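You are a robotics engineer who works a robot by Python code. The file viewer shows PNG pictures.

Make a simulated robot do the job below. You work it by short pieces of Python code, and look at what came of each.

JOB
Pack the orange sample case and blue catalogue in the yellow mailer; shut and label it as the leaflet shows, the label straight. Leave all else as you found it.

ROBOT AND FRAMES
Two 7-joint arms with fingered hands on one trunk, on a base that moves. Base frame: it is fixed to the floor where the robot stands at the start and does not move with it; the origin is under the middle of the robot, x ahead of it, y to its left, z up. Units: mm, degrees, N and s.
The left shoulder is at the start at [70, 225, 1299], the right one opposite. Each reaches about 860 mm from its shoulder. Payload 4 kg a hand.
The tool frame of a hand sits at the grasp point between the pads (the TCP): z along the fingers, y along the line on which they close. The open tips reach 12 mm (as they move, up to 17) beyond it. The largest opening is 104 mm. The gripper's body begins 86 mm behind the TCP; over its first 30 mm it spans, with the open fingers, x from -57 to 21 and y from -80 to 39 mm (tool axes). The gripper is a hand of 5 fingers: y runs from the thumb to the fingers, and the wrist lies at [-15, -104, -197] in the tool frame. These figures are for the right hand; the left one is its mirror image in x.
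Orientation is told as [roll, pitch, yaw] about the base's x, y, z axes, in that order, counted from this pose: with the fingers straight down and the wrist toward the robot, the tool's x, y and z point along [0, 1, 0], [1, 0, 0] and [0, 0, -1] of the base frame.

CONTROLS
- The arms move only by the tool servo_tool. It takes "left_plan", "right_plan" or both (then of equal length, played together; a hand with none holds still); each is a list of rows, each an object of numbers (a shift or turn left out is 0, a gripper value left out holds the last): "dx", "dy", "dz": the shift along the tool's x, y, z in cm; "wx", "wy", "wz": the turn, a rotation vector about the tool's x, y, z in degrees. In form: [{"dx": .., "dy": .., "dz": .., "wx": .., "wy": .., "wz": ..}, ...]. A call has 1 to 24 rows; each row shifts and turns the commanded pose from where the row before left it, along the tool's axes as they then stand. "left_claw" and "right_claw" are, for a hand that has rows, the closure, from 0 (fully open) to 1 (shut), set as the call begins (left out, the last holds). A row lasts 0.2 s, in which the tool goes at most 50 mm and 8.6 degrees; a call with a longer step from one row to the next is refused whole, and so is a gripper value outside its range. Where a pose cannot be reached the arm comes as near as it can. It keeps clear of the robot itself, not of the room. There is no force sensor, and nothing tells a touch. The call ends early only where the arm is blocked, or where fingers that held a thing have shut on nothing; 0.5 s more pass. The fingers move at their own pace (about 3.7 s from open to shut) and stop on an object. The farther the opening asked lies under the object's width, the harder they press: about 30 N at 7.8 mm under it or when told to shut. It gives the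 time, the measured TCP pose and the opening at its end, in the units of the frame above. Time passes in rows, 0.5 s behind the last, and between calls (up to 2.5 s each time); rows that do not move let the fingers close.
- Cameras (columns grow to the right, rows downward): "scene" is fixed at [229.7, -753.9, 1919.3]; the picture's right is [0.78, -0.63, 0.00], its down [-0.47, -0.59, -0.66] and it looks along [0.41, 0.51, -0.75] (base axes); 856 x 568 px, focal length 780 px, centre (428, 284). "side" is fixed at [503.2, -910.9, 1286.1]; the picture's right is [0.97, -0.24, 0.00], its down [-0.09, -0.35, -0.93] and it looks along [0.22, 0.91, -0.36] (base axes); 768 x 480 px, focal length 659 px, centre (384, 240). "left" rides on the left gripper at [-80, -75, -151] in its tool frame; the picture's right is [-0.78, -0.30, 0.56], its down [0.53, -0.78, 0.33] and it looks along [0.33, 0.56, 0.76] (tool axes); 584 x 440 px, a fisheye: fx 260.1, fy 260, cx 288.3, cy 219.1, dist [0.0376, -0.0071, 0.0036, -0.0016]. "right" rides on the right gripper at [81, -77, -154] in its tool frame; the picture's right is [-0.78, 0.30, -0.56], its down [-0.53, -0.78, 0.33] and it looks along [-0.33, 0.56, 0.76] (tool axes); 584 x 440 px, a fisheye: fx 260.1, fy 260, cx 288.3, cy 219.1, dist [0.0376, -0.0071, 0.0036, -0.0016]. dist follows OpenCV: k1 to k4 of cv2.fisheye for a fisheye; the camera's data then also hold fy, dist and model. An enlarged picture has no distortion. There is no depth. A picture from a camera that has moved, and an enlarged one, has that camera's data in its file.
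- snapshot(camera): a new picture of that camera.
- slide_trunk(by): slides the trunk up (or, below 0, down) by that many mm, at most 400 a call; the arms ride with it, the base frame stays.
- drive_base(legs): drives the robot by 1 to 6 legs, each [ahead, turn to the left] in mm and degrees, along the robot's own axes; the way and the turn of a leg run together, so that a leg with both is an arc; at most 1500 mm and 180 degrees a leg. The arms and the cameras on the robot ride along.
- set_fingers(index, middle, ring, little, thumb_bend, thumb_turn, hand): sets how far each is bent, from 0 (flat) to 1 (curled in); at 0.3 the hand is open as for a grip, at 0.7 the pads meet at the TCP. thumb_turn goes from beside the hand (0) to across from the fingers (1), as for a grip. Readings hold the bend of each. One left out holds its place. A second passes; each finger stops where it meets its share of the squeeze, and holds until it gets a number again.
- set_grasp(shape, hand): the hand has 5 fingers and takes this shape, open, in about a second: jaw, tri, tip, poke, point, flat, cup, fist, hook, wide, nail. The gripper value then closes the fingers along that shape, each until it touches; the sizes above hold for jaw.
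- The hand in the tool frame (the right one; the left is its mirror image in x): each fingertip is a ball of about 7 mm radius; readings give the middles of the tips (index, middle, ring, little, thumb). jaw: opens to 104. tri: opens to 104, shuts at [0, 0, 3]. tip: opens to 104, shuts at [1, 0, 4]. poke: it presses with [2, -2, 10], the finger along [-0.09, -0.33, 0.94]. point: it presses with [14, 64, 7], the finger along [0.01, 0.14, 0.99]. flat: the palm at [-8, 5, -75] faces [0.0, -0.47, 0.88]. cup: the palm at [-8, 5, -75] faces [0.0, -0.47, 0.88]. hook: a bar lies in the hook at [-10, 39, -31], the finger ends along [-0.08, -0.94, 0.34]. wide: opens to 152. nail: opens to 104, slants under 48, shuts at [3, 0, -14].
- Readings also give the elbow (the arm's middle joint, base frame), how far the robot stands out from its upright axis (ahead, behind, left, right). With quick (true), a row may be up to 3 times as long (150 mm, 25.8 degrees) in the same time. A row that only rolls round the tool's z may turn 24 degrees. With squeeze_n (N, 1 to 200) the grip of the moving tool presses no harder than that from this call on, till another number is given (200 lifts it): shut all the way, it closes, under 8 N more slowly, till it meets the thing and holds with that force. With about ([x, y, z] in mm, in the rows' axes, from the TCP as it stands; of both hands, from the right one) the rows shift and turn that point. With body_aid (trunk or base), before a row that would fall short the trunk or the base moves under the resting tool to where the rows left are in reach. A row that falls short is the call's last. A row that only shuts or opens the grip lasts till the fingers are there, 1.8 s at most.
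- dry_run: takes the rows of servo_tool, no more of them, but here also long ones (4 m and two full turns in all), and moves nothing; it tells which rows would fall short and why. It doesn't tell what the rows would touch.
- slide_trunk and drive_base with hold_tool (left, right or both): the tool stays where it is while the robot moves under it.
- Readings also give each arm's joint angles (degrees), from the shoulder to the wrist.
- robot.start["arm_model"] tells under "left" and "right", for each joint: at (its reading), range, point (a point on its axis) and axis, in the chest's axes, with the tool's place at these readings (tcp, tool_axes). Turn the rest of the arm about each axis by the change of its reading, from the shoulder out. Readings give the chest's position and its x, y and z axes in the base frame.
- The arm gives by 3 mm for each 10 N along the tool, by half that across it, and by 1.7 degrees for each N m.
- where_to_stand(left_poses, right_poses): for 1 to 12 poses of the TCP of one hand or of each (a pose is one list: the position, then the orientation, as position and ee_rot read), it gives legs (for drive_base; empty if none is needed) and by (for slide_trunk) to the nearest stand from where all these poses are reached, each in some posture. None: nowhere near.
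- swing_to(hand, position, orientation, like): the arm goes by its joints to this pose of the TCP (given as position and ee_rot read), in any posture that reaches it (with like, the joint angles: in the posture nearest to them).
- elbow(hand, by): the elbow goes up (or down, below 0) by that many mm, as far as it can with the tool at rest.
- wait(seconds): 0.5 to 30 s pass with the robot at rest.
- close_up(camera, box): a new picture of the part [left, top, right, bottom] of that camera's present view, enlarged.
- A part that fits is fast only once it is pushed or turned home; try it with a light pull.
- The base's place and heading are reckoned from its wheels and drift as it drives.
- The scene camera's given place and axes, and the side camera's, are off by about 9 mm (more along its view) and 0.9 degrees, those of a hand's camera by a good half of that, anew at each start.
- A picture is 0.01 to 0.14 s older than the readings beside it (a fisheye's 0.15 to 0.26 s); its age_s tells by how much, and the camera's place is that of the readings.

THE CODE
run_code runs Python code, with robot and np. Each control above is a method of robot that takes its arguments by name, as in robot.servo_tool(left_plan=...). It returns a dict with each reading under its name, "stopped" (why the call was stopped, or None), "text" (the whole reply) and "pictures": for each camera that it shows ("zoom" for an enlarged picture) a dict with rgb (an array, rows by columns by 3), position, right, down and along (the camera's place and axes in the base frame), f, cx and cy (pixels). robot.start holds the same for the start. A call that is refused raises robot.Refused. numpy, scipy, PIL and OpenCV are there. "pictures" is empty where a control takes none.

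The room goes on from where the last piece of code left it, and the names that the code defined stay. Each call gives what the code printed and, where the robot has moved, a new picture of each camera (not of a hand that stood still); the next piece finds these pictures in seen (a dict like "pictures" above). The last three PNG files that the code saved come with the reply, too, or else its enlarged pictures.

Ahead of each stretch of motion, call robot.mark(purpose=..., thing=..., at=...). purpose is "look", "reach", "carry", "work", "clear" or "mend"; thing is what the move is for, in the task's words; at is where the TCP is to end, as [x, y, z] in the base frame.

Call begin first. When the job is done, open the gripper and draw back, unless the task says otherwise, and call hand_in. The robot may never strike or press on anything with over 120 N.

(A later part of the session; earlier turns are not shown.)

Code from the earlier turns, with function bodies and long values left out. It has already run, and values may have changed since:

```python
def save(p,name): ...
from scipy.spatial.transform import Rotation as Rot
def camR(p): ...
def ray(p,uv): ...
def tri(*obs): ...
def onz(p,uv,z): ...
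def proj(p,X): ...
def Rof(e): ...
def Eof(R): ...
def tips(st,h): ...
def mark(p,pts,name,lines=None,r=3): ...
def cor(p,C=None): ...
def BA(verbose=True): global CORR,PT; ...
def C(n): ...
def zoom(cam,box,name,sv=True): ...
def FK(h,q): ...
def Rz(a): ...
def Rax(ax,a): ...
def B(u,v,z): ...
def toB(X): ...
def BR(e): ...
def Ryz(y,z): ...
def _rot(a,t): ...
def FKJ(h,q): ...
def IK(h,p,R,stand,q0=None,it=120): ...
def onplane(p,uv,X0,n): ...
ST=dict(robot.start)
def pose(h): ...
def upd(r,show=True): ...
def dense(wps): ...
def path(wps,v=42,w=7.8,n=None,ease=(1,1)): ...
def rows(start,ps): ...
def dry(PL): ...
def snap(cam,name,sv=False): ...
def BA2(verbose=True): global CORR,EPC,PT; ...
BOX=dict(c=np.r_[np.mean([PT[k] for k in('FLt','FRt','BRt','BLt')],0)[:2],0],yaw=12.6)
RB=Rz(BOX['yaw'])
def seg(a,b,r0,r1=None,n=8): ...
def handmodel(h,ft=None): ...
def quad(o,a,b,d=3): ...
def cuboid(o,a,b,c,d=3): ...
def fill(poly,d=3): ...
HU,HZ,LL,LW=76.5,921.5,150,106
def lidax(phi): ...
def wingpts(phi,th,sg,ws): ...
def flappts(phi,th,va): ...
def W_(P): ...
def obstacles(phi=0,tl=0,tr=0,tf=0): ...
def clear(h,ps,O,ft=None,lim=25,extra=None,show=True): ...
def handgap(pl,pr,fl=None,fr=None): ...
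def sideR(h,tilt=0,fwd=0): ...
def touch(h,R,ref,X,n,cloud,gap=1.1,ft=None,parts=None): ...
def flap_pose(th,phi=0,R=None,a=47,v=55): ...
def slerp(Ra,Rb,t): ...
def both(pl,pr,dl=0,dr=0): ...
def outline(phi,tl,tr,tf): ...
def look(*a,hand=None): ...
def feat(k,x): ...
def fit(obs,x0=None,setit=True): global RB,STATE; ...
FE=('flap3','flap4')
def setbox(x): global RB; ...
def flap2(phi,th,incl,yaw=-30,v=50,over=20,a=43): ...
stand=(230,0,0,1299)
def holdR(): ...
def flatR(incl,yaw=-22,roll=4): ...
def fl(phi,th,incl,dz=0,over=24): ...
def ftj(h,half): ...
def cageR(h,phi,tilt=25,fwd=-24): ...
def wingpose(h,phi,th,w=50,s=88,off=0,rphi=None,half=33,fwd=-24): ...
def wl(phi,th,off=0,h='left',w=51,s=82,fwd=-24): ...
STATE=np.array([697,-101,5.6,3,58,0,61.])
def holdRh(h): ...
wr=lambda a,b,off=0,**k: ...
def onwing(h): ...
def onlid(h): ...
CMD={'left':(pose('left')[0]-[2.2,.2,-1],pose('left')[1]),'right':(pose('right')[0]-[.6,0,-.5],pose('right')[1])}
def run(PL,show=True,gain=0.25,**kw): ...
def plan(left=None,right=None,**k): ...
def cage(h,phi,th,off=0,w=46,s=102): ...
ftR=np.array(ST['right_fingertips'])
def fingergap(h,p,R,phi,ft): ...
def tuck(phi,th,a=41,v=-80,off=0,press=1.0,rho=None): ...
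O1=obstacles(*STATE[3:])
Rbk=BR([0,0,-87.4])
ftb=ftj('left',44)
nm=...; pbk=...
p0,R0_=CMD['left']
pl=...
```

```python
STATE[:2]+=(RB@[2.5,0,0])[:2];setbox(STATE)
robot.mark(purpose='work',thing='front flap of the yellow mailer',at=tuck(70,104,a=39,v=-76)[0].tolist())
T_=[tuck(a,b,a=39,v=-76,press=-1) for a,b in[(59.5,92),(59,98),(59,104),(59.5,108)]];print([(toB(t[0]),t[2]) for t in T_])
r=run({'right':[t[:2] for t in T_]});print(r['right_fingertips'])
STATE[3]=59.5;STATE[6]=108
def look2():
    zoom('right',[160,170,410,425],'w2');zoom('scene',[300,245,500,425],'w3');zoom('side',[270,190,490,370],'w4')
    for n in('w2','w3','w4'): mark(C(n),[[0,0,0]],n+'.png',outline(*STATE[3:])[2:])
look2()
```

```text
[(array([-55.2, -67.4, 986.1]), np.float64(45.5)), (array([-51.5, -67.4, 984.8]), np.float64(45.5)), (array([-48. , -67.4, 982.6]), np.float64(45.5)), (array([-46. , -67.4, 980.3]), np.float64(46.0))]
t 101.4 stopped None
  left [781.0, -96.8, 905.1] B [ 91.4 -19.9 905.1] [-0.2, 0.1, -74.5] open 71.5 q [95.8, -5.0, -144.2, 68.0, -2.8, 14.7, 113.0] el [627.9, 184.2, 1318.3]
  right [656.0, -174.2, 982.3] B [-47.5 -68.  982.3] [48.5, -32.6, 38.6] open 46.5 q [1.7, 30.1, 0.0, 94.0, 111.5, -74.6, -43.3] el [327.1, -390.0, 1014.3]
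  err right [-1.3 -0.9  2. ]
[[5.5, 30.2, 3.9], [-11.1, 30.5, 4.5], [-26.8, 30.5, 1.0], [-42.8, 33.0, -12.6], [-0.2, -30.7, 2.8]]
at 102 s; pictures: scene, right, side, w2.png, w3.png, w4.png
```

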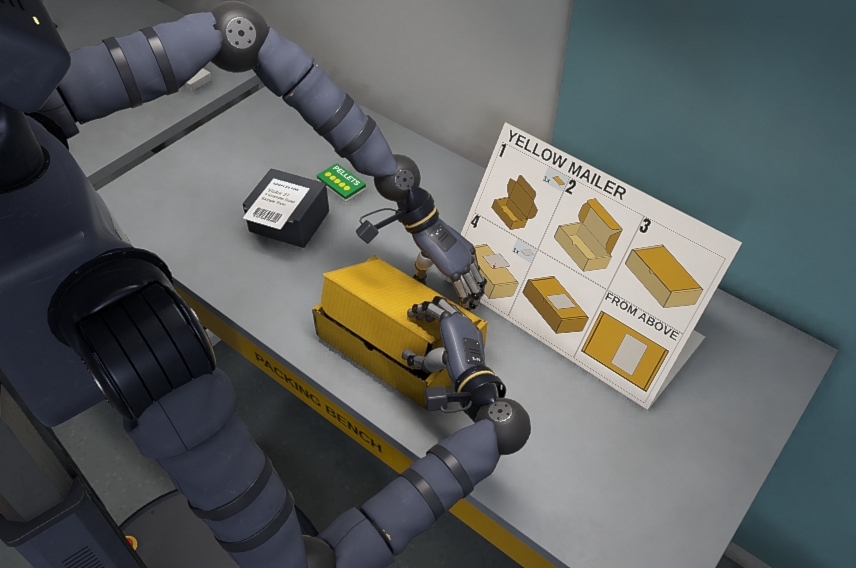

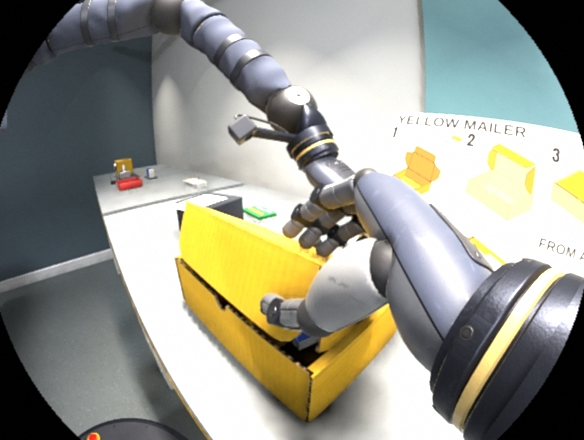

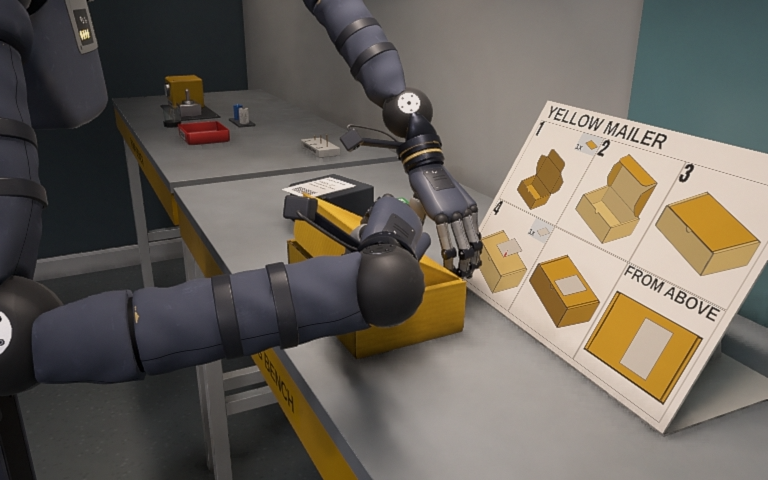

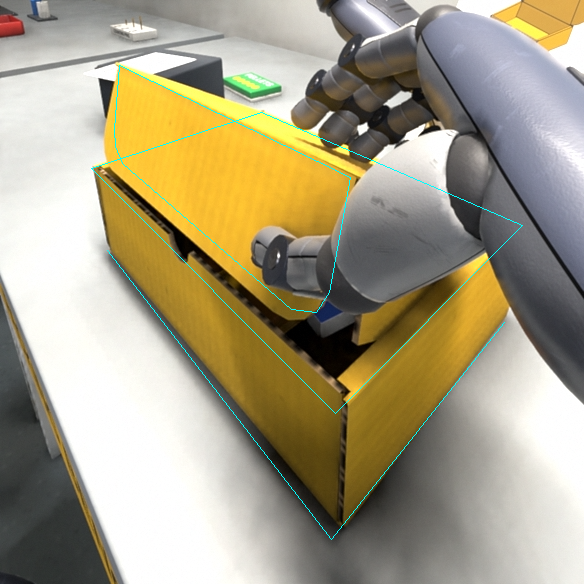

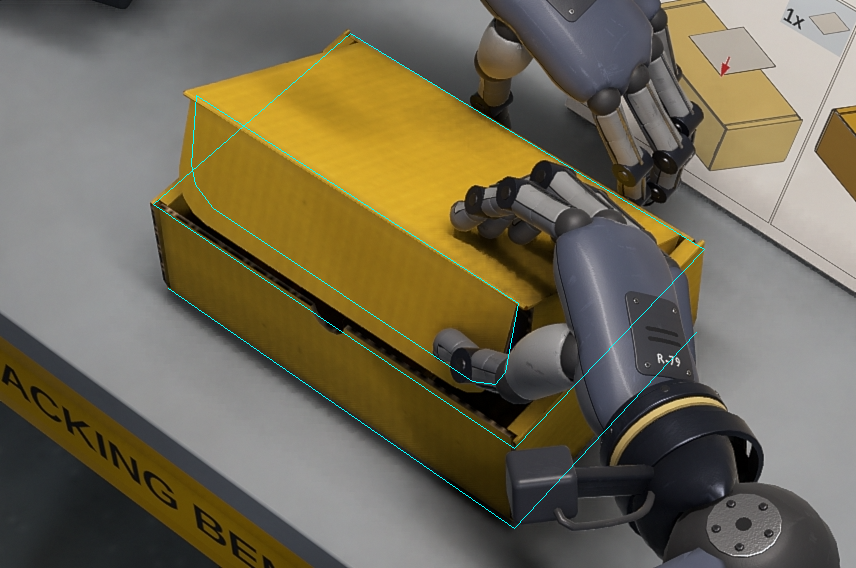

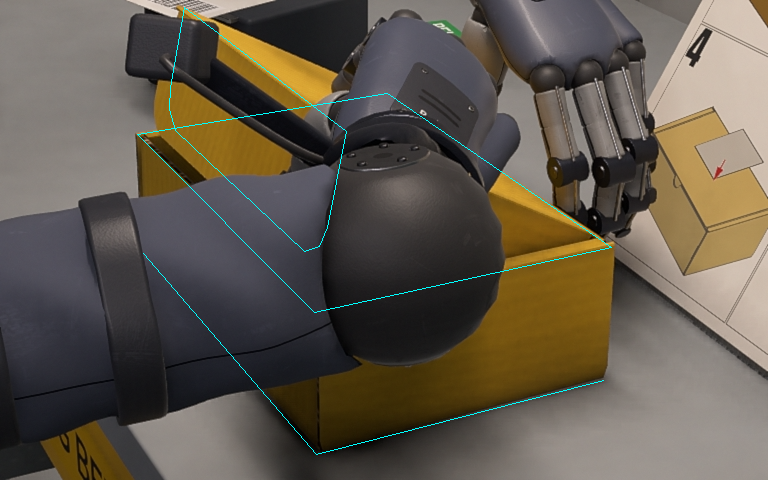

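```python
fit([('FLt','w3',150,203),('FLb','w3',166,288),('FRt','w3',514,443),('FRb','w4',321,451),('BRb','w4',606,377),('BRt','w4',614,241),('FLt','w4',136,134),('BRt','w3',705,242),('BLt','w3',348,33),('lidTL','w3',184,93),('lidTL','w4',176,6),(FE,'w3',300,283),(FE,'w4',180,153),(FE,'w2',160,211),(FE,'w2',240,280),('FRt','w2',347,399),('FLt','w2',93,167)])
print(onlid('right'),flappts(STATE[3],STATE[6],[0,63.5]),toB(tips(ST,'right'))[4])
for n in('w2','w3','w4'): mark(C(n),[[0,0,0]],n+'.png',outline(*STATE[3:])[2:])
```

```text
state [688.7 -95.1  13.5  60.3  94.9  90.   99.6] res [0.7 1.  1.7 0.3 1.2 1.1 0.  0.9 1.7 1.1 1.3 0.5 1.  0.5 0.8 3.  1.8]
[[132.  -52.9  15. ]
 [117.2 -59.4  11.2]
 [104.5 -69.    9.3]
 [ 93.4 -86.3  14.3]
 [151.5 -77.9 -37.3]] [[-75.7   0.  936.1]] [-73.6 -77.9 964.1]
at 102 s; pictures: w2.png, w3.png, w4.png
```

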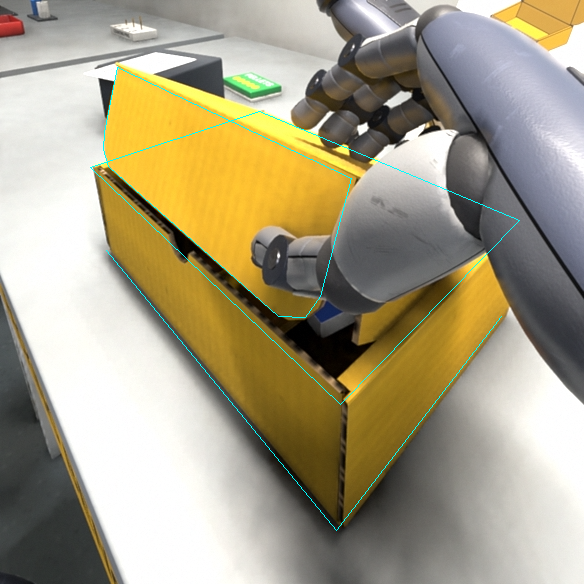

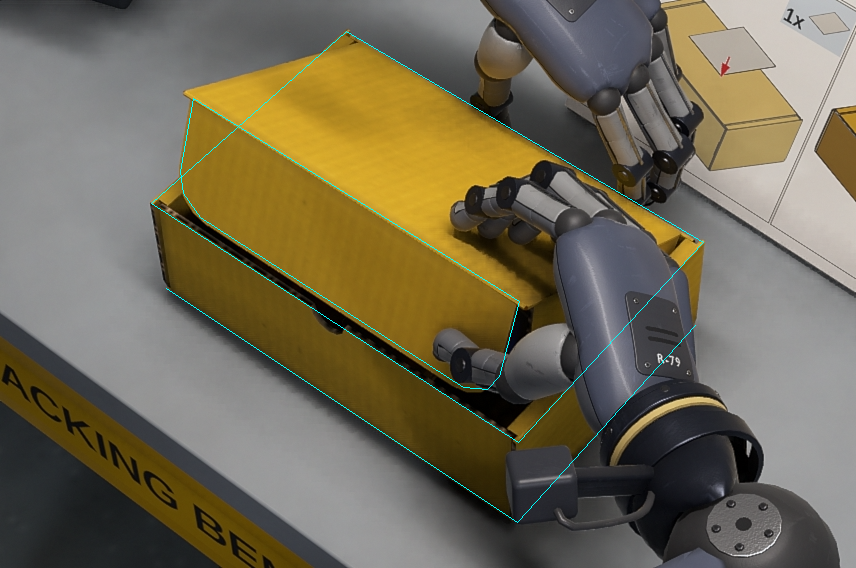

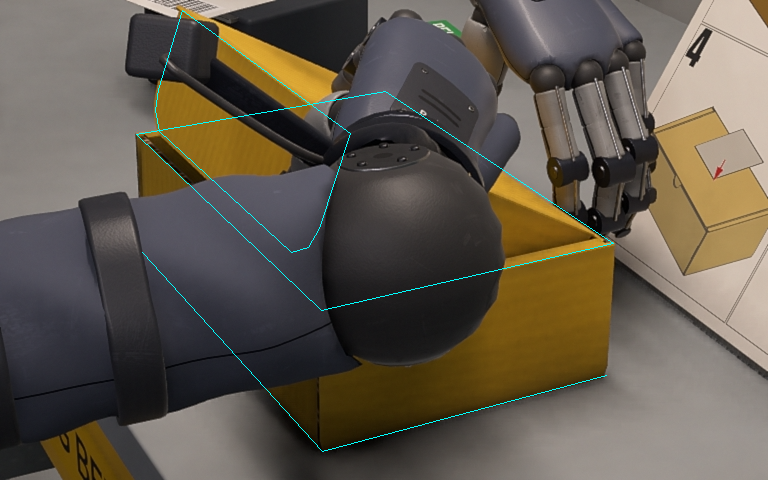

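```python
T_=[tuck(a,b,a=37,v=-78,press=c) for a,b,c in[(60.3,107,-1),(60.5,110,0),(63,110,.5),(66,109.5,1),(69,108.5,1)]];print([(toB(t[0]),t[2]) for t in T_])
r=run({'right':[t[:2] for t in T_]});print(r['right_fingertips'],toB(tips(ST,'right')))
STATE[3]=69;STATE[6]=106
look2()
```

```text
[(array([-46.3, -69.4, 979.9]), np.float64(44.5)), (array([-44.3, -69.4, 978.1]), np.float64(43.5)), (array([-46.5, -69.4, 972.6]), np.float64(45.5)), (array([-49.1, -69.4, 966. ]), np.float64(48.0)), (array([-51.9, -69.4, 959.5]), np.float64(51.0))]
t 103.1 stopped None
  left [781.2, -96.8, 905.2] B [ 89.5 -23.3 905.2] [-0.2, 0.1, -74.4] open 72.0 q [95.8, -5.0, -144.3, 68.0, -2.8, 14.7, 113.0] el [627.9, 184.2, 1318.3]
  right [654.0, -174.4, 959.5] B [-52.3 -69.  959.5] [45.7, -36.9, 41.0] open 45.4 q [1.2, 27.9, 0.5, 89.9, 112.6, -77.0, -52.4] el [325.0, -379.2, 1009.5]
  err right [-0.5  0.3 -0. ]
[[5.5, 30.2, 3.9], [-11.1, 30.5, 4.5], [-27.8, 30.9, 0.7], [-42.8, 33.0, -12.6], [-0.2, -30.7, 2.8]] [[-34.6 -52.3 978.6]
 [-22.7 -58.7 968.9]
 [-10.8 -68.7 961.8]
 [  0.7 -85.3 961.9]
 [-73.8 -78.  939.4]]
at 103 s; pictures: scene, right, side, w2.png, w3.png, w4.png
```

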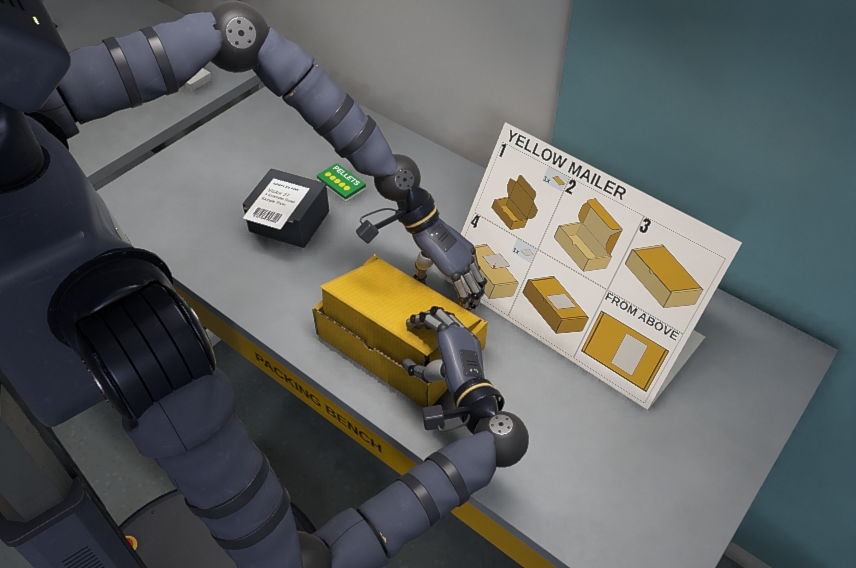

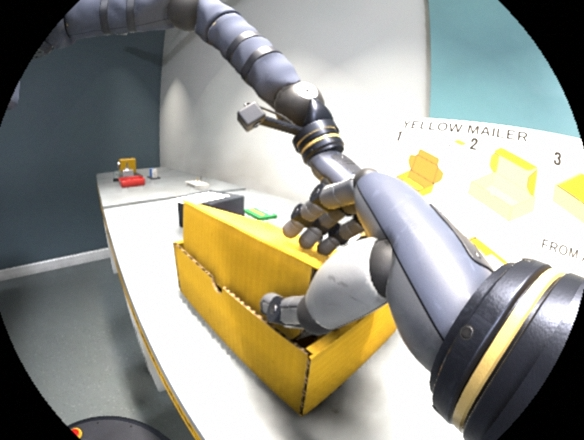

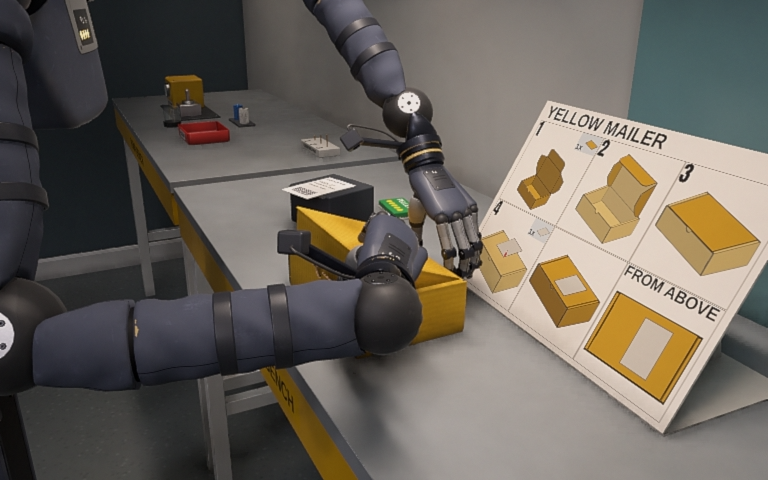

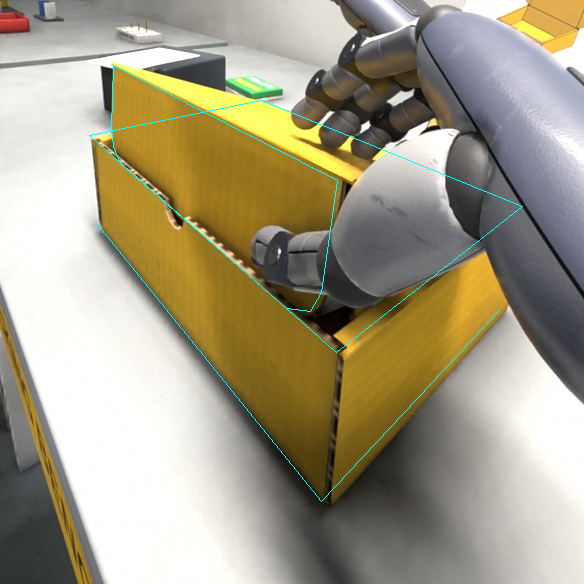

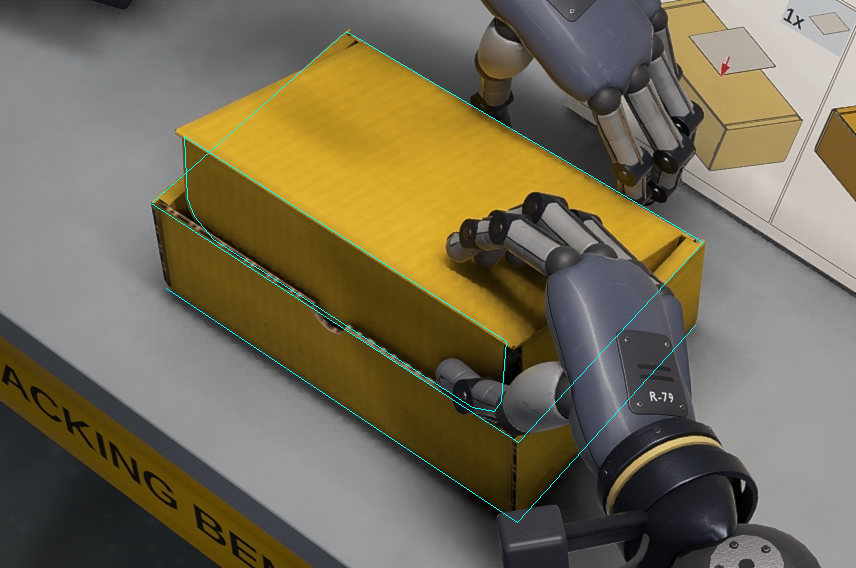

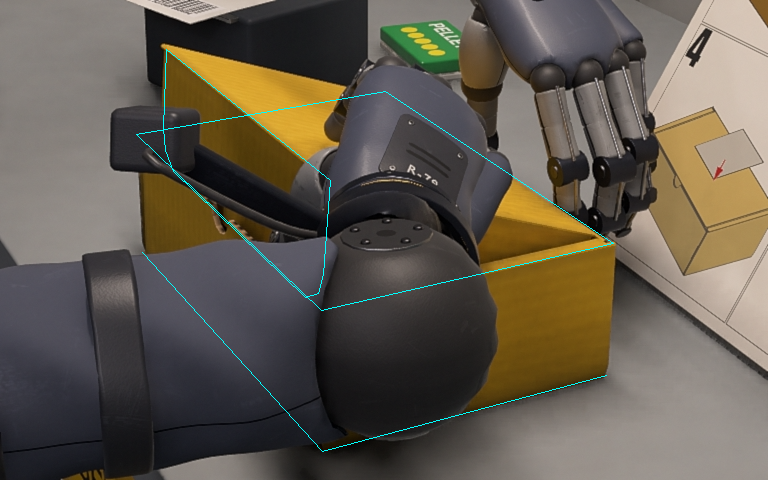

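```python
Ra=CMD['right'][1];Re=cageR('right',2,tilt=62,fwd=-6)
def presspose(phi,t,s,press=1):
    R=slerp(Ra,Re,t);sv,n=lidax(phi);p=W_(np.array([HU,-69,HZ])+s*sv-8.3*n)-R@ftR[2]
    g=fingergap('right',p,R,phi,ftR);return p+RB@n*(g[0]+press),R,g
SQ=[(70.5,.12,98),(73,.25,100),(76,.39,102),(79,.53,104),(82,.67,106),(85,.8,107),(87.5,.91,108),(89.5,1,109),(90.8,1,109)]
T_=[presspose(*s) for s in SQ]
for s,t in zip(SQ,T_): print(s,toB(t[0]),t[2][1:],'thumb',toB(t[0]+t[1]@ftR[4]),clear('right',[t[:2]],obstacles(s[0],90,90,90+(90-s[0])*.55),show=False,lim=12))
PL={'right':[t[:2] for t in T_]};print(np.degrees(Rot.from_matrix(Ra.T@Re).magnitude()));dry(PL);
```

```text
(70.5, 0.12, 98) [-55.  -66.9 961. ] ('ring', 98, -69) thumb [-78.5 -75.3 942.2] {'lid': (-0.3, 'ring', 0), 'wingR': (11.2, 'thumb', 0), 'flap': (1.5, 'thumb', 0)}
(73, 0.25, 100) [-58.2 -64.1 960.6] ('ring', 100, -69) thumb [-83.6 -72.  944.3] {'lid': (-0.3, 'ring', 0), 'flap': (6.2, 'thumb', 0)}
(76, 0.39, 102) [-61.  -61.  959.2] ('ring', 102, -69) thumb [-88.2 -68.  945.5] {'lid': (-0.3, 'ring', 0), 'flap': (10.2, 'thumb', 0)}
(79, 0.53, 104) [-63.2 -57.7 957.1] ('ring', 104, -69) thumb [-91.9 -63.6 946.3] {'lid': (-0.2, 'ring', 0)}
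(82, 0.67, 106) [-64.7 -54.4 954.4] ('ring', 106, -69) thumb [-94.5 -58.9 946.4] {'lid': (-0.3, 'ring', 0)}
(85, 0.8, 107) [-64.7 -51.3 950.9] ('ring', 107, -69) thumb [-95.3 -54.2 945.4] {'lid': (-0.1, 'ring', 0)}
(87.5, 0.91, 108) [-64.4 -48.7 947.6] ('ring', 108, -69) thumb [-95.4 -50.1 944.3] {'lid': (-0.2, 'ring', 0)}
(89.5, 1, 109) [-64.  -46.6 944.6] ('ring', 109, -69) thumb [-95.1 -46.8 943.1] {'lid': (-0.2, 'ring', 0)}
(90.8, 1, 109) [-64.1 -46.6 942.2] ('ring', 109, -69) thumb [-95.3 -46.8 940.6] {'lid': (-0.2, 'ring', 0)}
52.46573783913757
9 rows; every row is in reach
right fingertips at the last pose, as now bent (base frame): [[665.0, -140.0, 939.0], [669.0, -155.0, 931.0], [674.0, -170.0, 925.0], [681.0, -188.0, 930.0], [608.0, -163.0, 940.0]]
at 103 s; pictures: scene, side
```

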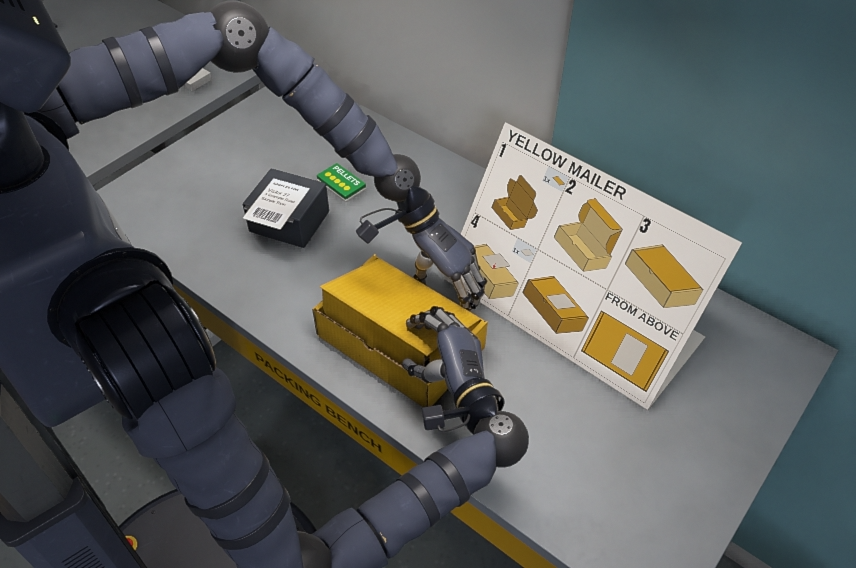

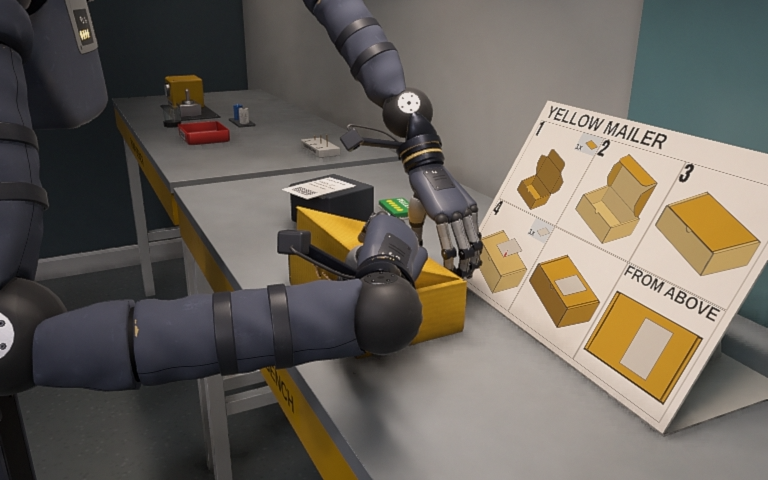

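```python
print(handgap([pose('left')],PL['right']))
robot.mark(purpose='work',thing='lid of the yellow mailer',at=T_[-1][0].tolist())
r=run(PL);print(r['right_fingertips'],toB(tips(ST,'right')))
STATE[3:]=[90,90,90,90]
zoom('right',[100,130,410,430],'w2');zoom('scene',[300,245,500,425],'w3');zoom('side',[270,190,490,370],'w4')
```

```text
(71.3, 'index', 'little', 0)
t 105.4 stopped None
  left [780.7, -97.3, 905.3] B [ 88.9 -23.7 905.3] [-0.2, 0.2, -74.6] open 72.5 q [95.8, -5.0, -144.2, 68.0, -2.8, 14.7, 112.9] el [627.9, 184.2, 1318.3]
  right [637.2, -155.1, 943.6] B [-64.1 -46.3 943.6] [28.0, 3.4, 16.1] open 45.5 q [-1.1, 37.3, -12.6, 123.5, 52.3, -68.2, 23.7] el [308.9, -423.3, 1034.1]
  err right [-0.1  0.3  1.4]
[[5.5, 30.2, 3.9], [-11.1, 30.5, 4.5], [-26.4, 28.2, -0.1], [-42.8, 33.0, -12.6], [-0.2, -30.7, 2.8]] [[-34.4 -38.2 940.9]
 [-33.9 -52.6 932.6]
 [-35.7 -68.4 929.6]
 [-29.8 -88.5 932.7]
 [-94.9 -46.5 942.9]]
at 105 s; pictures: scene, right, side, w2.png, w3.png, w4.png
```

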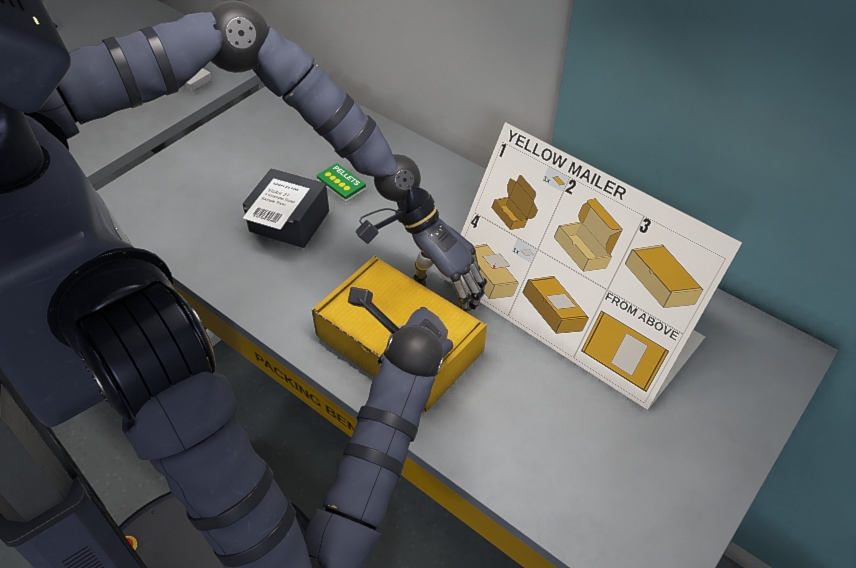

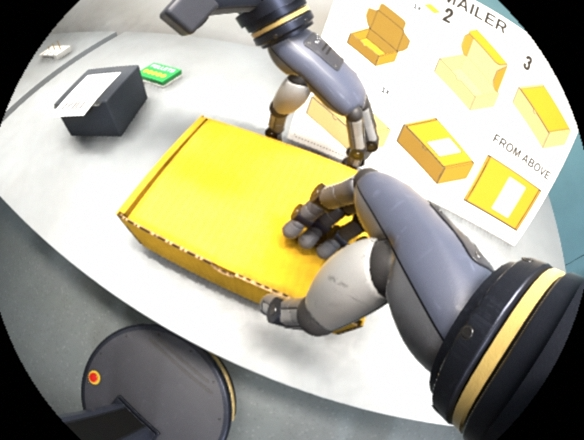

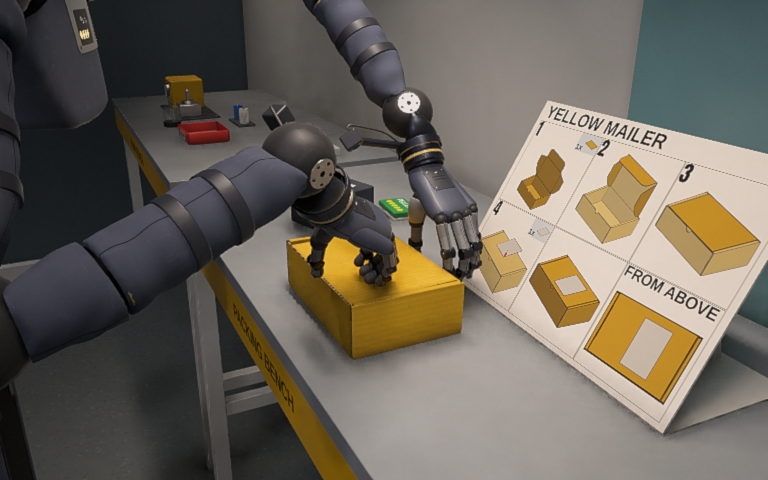

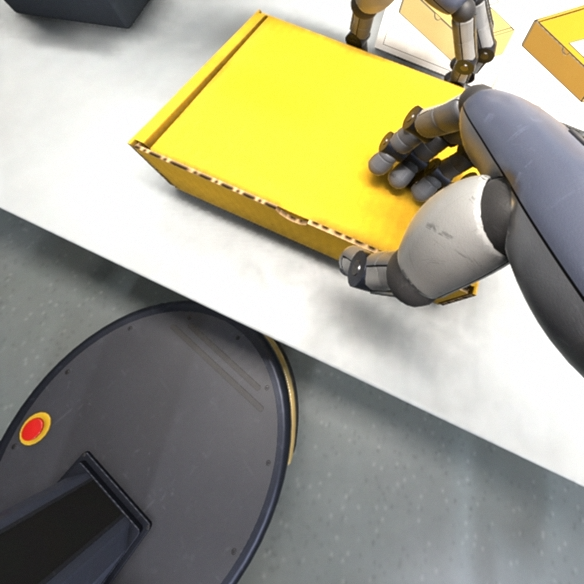

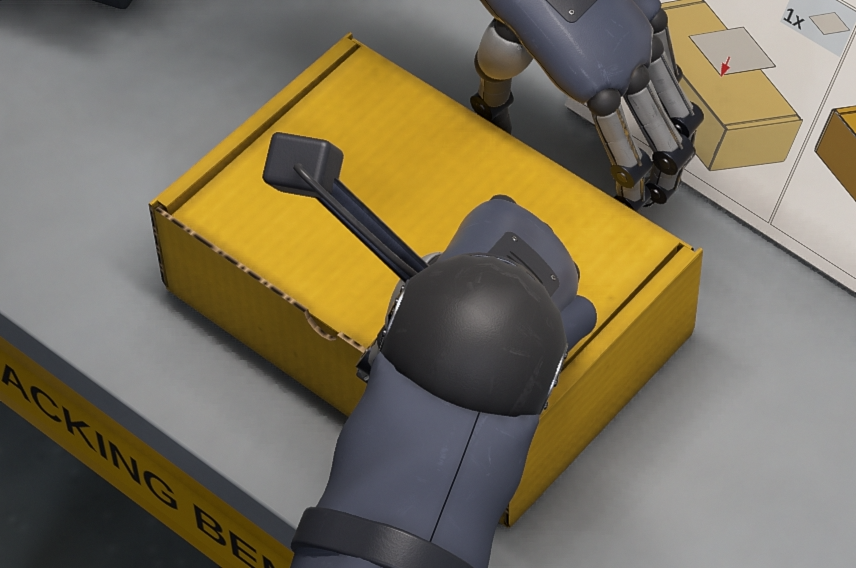

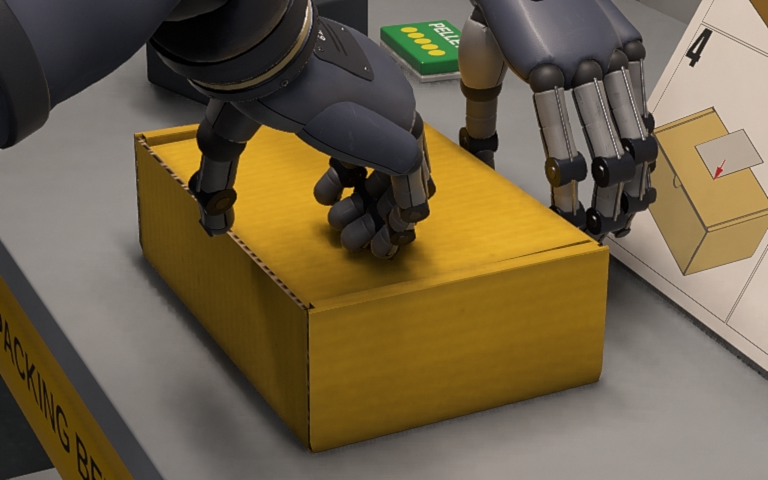

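```python
fit([('FLt','w3',148,204),('FLb','w3',166,290),('FRb','w3',508,526),('FRb','w4',312,452),('FRt','w4',310,309),('BRb','w4',600,380),('BRt','w4',609,245),('FLt','w4',134,134),('BRt','w3',703,249),('BLt','w3',349,34)])
LAB=np.array([PT[k] for k in('lab4','lab3','lab2','lab1')]);la=(LAB[2]+LAB[3]-LAB[0]-LAB[1]);la[2]=0;la/=np.linalg.norm(la);lyaw=np.degrees(np.arctan2(la[1],la[0]));lf=(LAB[0]+LAB[1])/2
print(lyaw,lf,[(onz(C('h2'),uv,923.5)-lf)@Rz(lyaw) for uv in[(329,373),(356,364),(349,335),(290,173),(268,180)]],[(onz(C('t1'),uv,923.5)-lf)@Rz(lyaw) for uv in[(262,174),(280,168)]])
Rhor=Rof([0,-90,0])
def labR(yaw,al,psi): return Rz(yaw)@Rax([0,1,0],al)@Rz(psi)@Rhor
EDGE=(np.array([533.2,-26.7,0]),Rz(11.6)[:,0])
def tablegap(h,p,R,ft):
    S=np.vstack(list(handmodel(h,ft).values()));X=S[:,:3]@R.T+p;a=np.minimum((X-EDGE[0])@EDGE[1],0);dz=np.maximum(X[:,2]-851,0);return (np.hypot(a,dz)-S[:,3]).min()
print('edge',[(onz(C('S0scene'),uv,851)-EDGE[0])@EDGE[1] for uv in[(130,243),(200,292),(300,363),(500,515)]])
for al in(14,17,20):
  for psi in(0,-15,-25):
    R=labR(lyaw,al,psi);p=lf+la*9;q=IK('left',p,R,stand,[-10,20,-30,100,-80,-60,90]);R2=labR(BOX['yaw'],al,psi);p2=B(-47,-20,955);q2=IK('left',p2,R2,stand,q[0])
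    print(al,psi,round(tablegap('left',p,R,ftj('left',22))),np.round(q[0]),np.round(q2[0]),q2[2])
zoom('scene',[130,160,340,330],'w1')
```

```text
state [686.3 -96.6  12.6  90.   90.   90.   90. ] res [0.9 0.9 1.  0.2 1.2 0.6 1.  0.2 0.7 0.8]
30.047868390072164 [622.9 225.  924.2] [array([34. , 50.3, -0.7]), array([26.6, 49.9, -0.7]), array([25.8, 37.2, -0.7]), array([ 26.5, -50.7,  -0.7]), array([ 33.6, -52.4,  -0.7])] [array([ 23.7, -49.3,  -0.7]), array([ 32.2, -48.3,  -0.7])]
edge [np.float64(-12.16081485445609), np.float64(-5.995458008024982), np.float64(0.336653018548553), np.float64(-1.6439186748824541)]
14 0 0 [ -16.   21.  -42.   96. -112.  -84.  114.] [   8.  -14.  -75.   62. -109.  -92.  102.] [347.7 127.9 986.7]
14 -15 -2 [ -13.   33.  -50.   98. -109.  -83.  126.] [   9.   -4.  -79.   74. -107.  -82.  109.] [357.3 184.6 976. ]
14 -25 -4 [  -9.   41.  -57.   98. -108.  -83.  135.] [  12.    2.  -82.   79. -106.  -77.  116.] [373.3 219.3 976.7]
17 0 8 [ -17.   21.  -41.   99. -110.  -82.  112.] [   7.  -13.  -74.   65. -107.  -90.  100.] [344.3 130.5 985.4]
17 -15 6 [ -14.   34.  -49.  101. -107.  -80.  125.] [   8.   -3.  -78.   76. -105.  -80.  108.] [352.4 186.3 974.9]
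17 -25 2 [ -10.   42.  -56.  101. -106.  -81.  134.] [  11.    3.  -80.   81. -104.  -75.  114.] [367.2 220.9 975.4]
20 0 16 [ -18.   21.  -40.  101. -107.  -80.  110.] [   6.  -13.  -74.   68. -105.  -89.   98.] [341.1 132.6 984.3]
20 -15 14 [ -15.   34.  -47.  104. -104.  -78.  123.] [   8.   -3.  -77.   79. -103.  -79.  106.] [347.5 187.5 974.1]
20 -25 10 [ -11.   42.  -54.  103. -103.  -79.  133.] [  10.    3.  -79.   84. -102.  -73.  113.] [360.8 221.9 974.1]
at 105 s; pictures: w1.png
```

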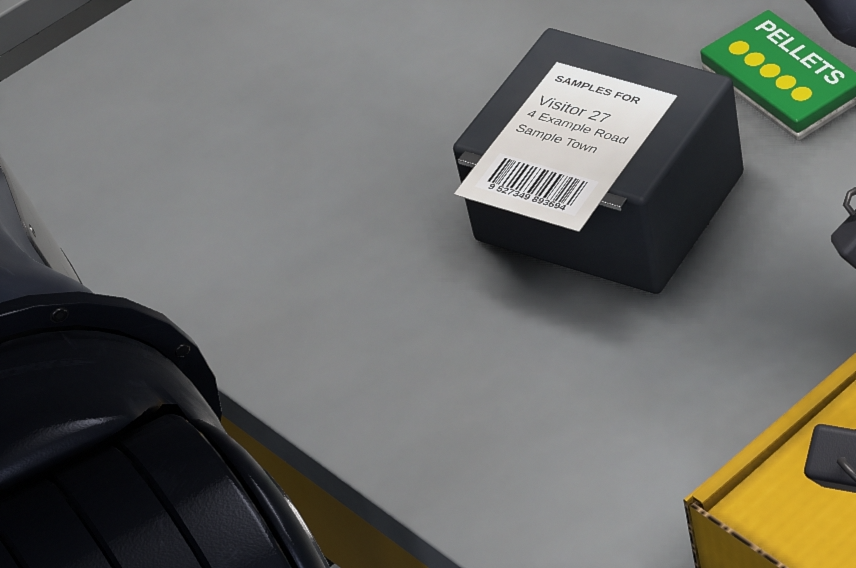

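```python
Rl=labR(lyaw,20,-12);ppre=lf-la*32+[0,0,0]
robot.mark(purpose='reach',thing='label',at=(lf+la*9).tolist())
r=upd(robot.set_grasp(shape='tri',hand='left'),False);print(r['left_fingertips'])
O1=obstacles(90,90,90,90)
p0,R0_=CMD['left']
pl=path([(p0,R0_),(p0+RB@[4,5,50],R0_),(np.array([690,30,1005.]),slerp(R0_,Rl,.3)),(np.array([590,150,975.]),slerp(R0_,Rl,.75)),(ppre-la*14+[0,0,6],Rl),(ppre,Rl)],v=45,w=8.2)
Rst=BR([0,0,75])@Rax([1,0,0],12);pst=B(10,-175,985);print(toB(pst+ftR@Rst.T))
p0,R0_=CMD['right']
pr=path([(p0,R0_),(p0+[0,0,22],R0_),(pst,Rst)],v=40,w=7)
PL=both(pl,pr);clear('left',pl[1:],O1,ft=ftj('left',40));clear('right',pr[1:],O1);print(handgap(PL['left'],PL['right']),min(tablegap('left',*x,ftj('left',30)) for x in pl));dry(PL);
```

```text
[[-7.9, 56.8, 3.1], [9.1, 58.3, 3.8], [25.5, -6.6, -53.3], [35.7, -9.1, -55.8], [-0.2, -58.8, 2.8]]
[[  12.1 -145.8  974.9]
 [  28.2 -150.   974.3]
 [  44.3 -152.7  978. ]
 [  60.4 -152.4  990.5]
 [   2.3 -205.1  987.9]]
left {'table': (19.3, 'wrist', 15)}
right {}
(72.0, 'index', 'middle', 2) 29.847729532551767
17 rows; every row is in reach
left fingertips at the last pose, as now bent (base frame): [[617.0, 212.0, 976.0], [613.0, 229.0, 976.0], [537.0, 217.0, 932.0], [531.0, 226.0, 930.0], [580.0, 200.0, 866.0]]
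right fingertips at the last pose, as now bent (base frame): [[731.0, -236.0, 973.0], [748.0, -236.0, 973.0], [765.0, -237.0, 977.0], [780.0, -231.0, 988.0], [735.0, -295.0, 986.0]]
at 106 s; pictures: scene, left, side
```

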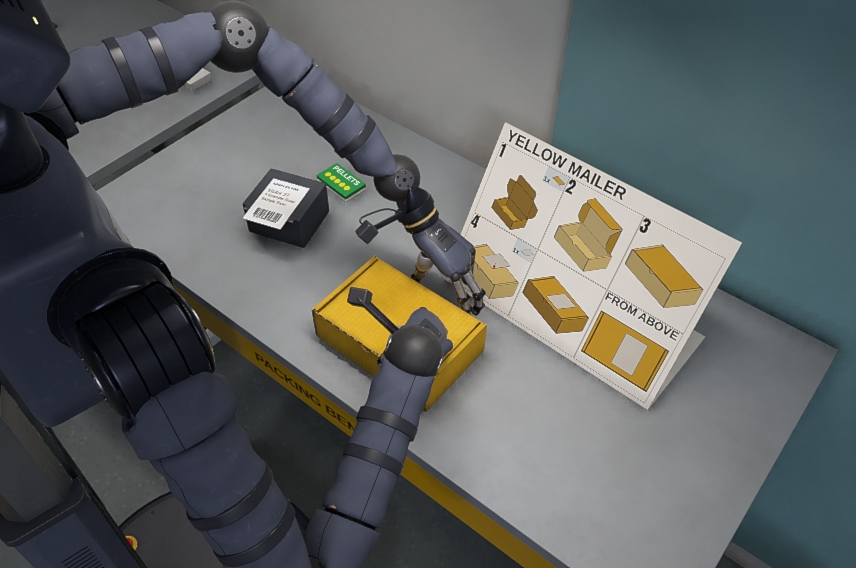

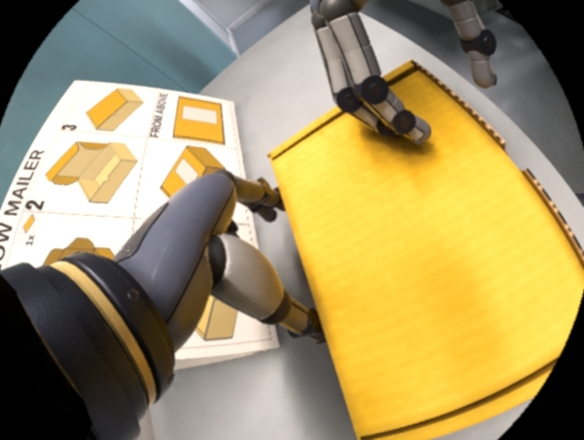

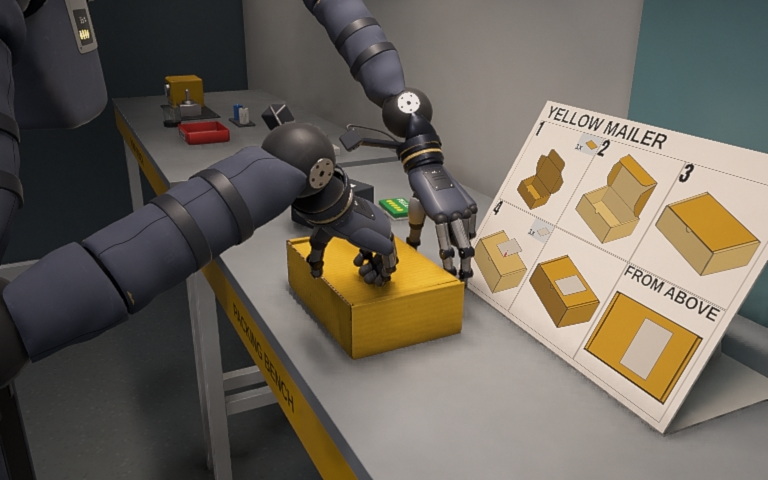

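```python
r=run(PL,left_claw=0.66);print(r['left_fingertips'],(tips(ST,'left')-lf)@Rz(lyaw))
zoom('left',[200,120,420,340],'w1');zoom('scene',[190,160,340,280],'w2');zoom('side',[240,150,490,370],'w4')
mark(C('w1'),np.vstack([LAB,tips(ST,'left')]),'w1.png');print(proj(C('w1'),LAB))
```

```text
t 110.3 stopped None
  left [596.3, 209.1, 923.5] B [-20.9 318.  923.5] [-11.7, -70.3, 30.1] open 33.9 q [13.3, 39.8, -92.3, 104.2, -86.6, -112.1, 115.1] el [361.5, 420.5, 1038.8]
  right [734.4, -265.3, 983.5] B [  10.  -175.1  983.5] [0.1, 11.8, 87.4] open 46.2 q [39.8, 42.5, -31.9, 92.4, 76.7, -94.3, -57.7] el [472.1, -440.0, 1116.8]
  err left [ 1.1  0.1 -0.7]
  err right [ 0.  -0.1 -1.5]
[[-7.7, 24.1, 4.0], [8.9, 25.4, 4.2], [25.7, -6.9, -54.6], [36.3, -7.9, -61.3], [0.5, -24.8, 2.9]] [[-20.6  -8.8  21.2]
 [-16.8   7.4  21.2]
 [-78.7  35.7   9.1]
 [-83.2  47.5   9.6]
 [-36.5  -0.6 -25. ]]
[[171.7 395.2]
 [346.5 312.1]
 [361.2 323.4]
 [240.9 380.2]]
at 110 s; pictures: scene, right, left, side, w2.png, w4.png, w1.png
```

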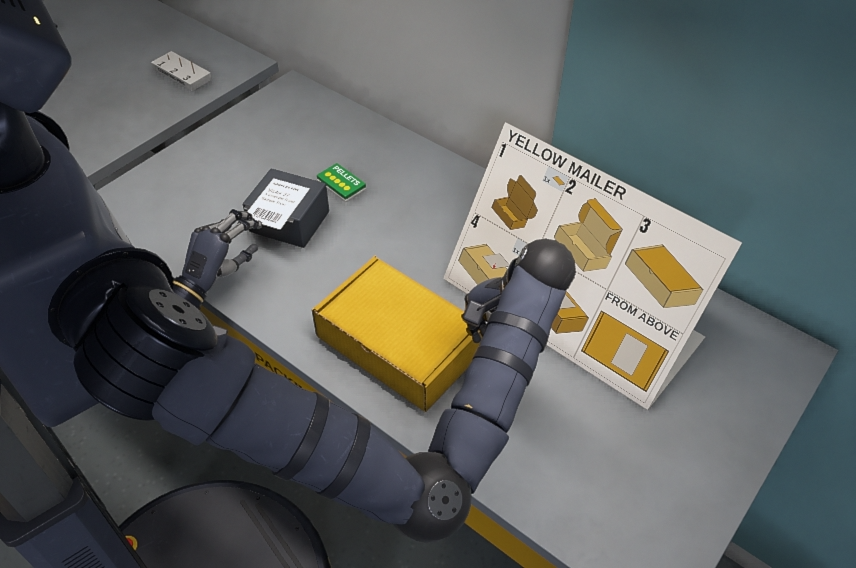

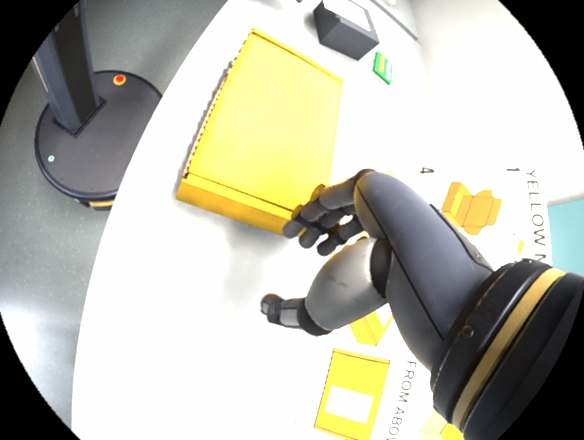

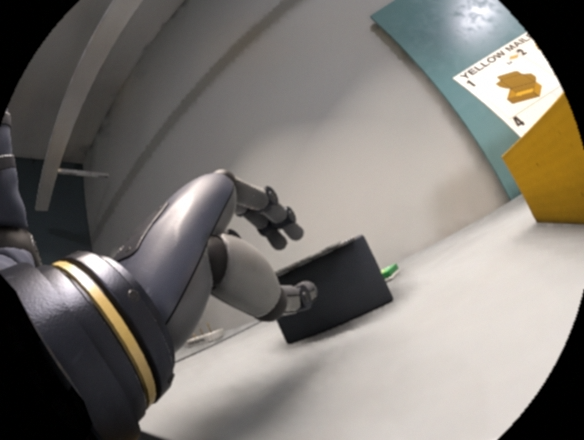

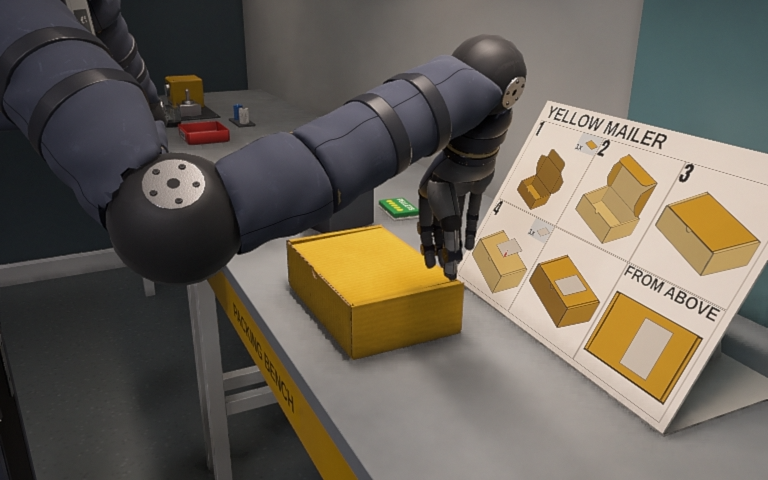

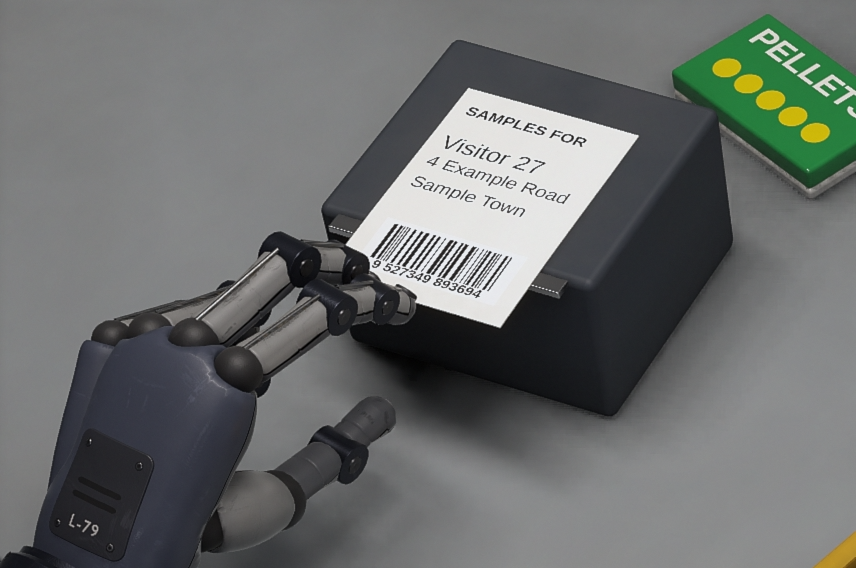

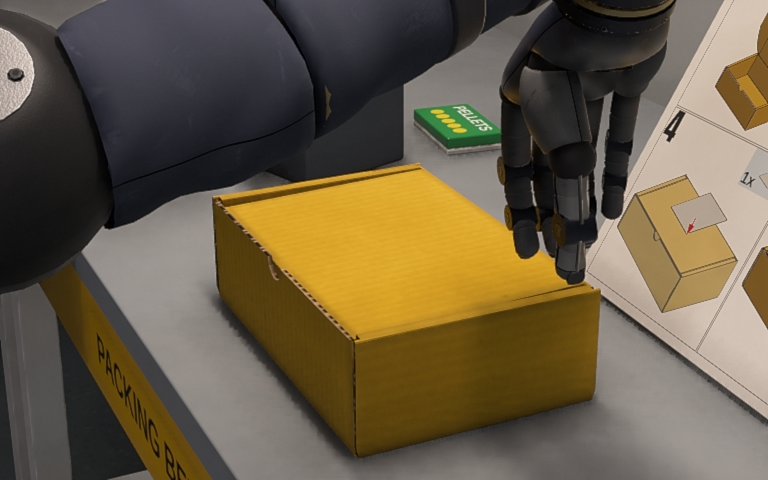

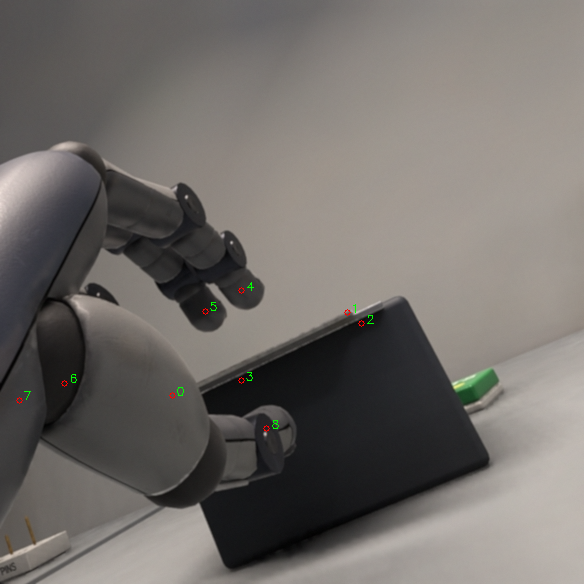

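```python
pg=lf+la*8.8+[0,0,1.6]
PL=plan(left=[(pg,Rl)],v=16);dry(PL)
run(PL,left_claw=0.8,show=False);print((tips(ST,'left')-lf)@Rz(lyaw))
r=upd(robot.servo_tool(left_plan=[{'dx':0}],left_claw=1.0,squeeze_n=8));print(r['left_fingertips'],(tips(ST,'left')-lf)@Rz(lyaw))
zoom('left',[220,160,400,340],'w1');zoom('scene',[205,160,340,270],'w2')
```

```text
4 rows; every row is in reach
left fingertips at the last pose, as now bent (base frame): [[642.0, 226.0, 947.0], [637.0, 243.0, 947.0], [569.0, 236.0, 936.0], [560.0, 245.0, 936.0], [624.0, 225.0, 901.0]]
  err left [-0.1 -0.1 -1.3]
[[ 16.9  -8.8  15.9]
 [ 19.8   8.2  14.4]
 [-40.4  36.6  11.3]
 [-44.4  48.6  10.5]
 [  5.4  -0.5 -16.7]]
t 112.9 stopped None
  left [629.4, 228.6, 926.0] B [ 15.7 329.8 926. ] [-11.9, -70.1, 30.1] open 0.0 q [7.3, 41.7, -78.6, 103.6, -87.8, -101.3, 117.6] el [339.2, 429.0, 1044.2]
  right [734.4, -265.3, 983.5] B [  10.  -175.1  983.5] [0.1, 11.8, 87.4] open 46.2 q [39.9, 42.5, -31.9, 92.5, 76.7, -94.4, -57.6] el [472.1, -440.0, 1116.8]
[[-8.5, 5.9, 3.6], [7.4, 8.1, 4.3], [25.2, -6.2, -57.2], [35.3, -8.0, -63.1], [-1.1, -5.7, 2.5]] [[ 11.1  -9.2   6.8]
 [ 15.6   6.2   7.5]
 [-42.4  36.2  13.3]
 [-46.5  47.3  12.8]
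 [  7.6  -1.8  -4.3]]
at 113 s; pictures: scene, left, side, w1.png, w2.png
```

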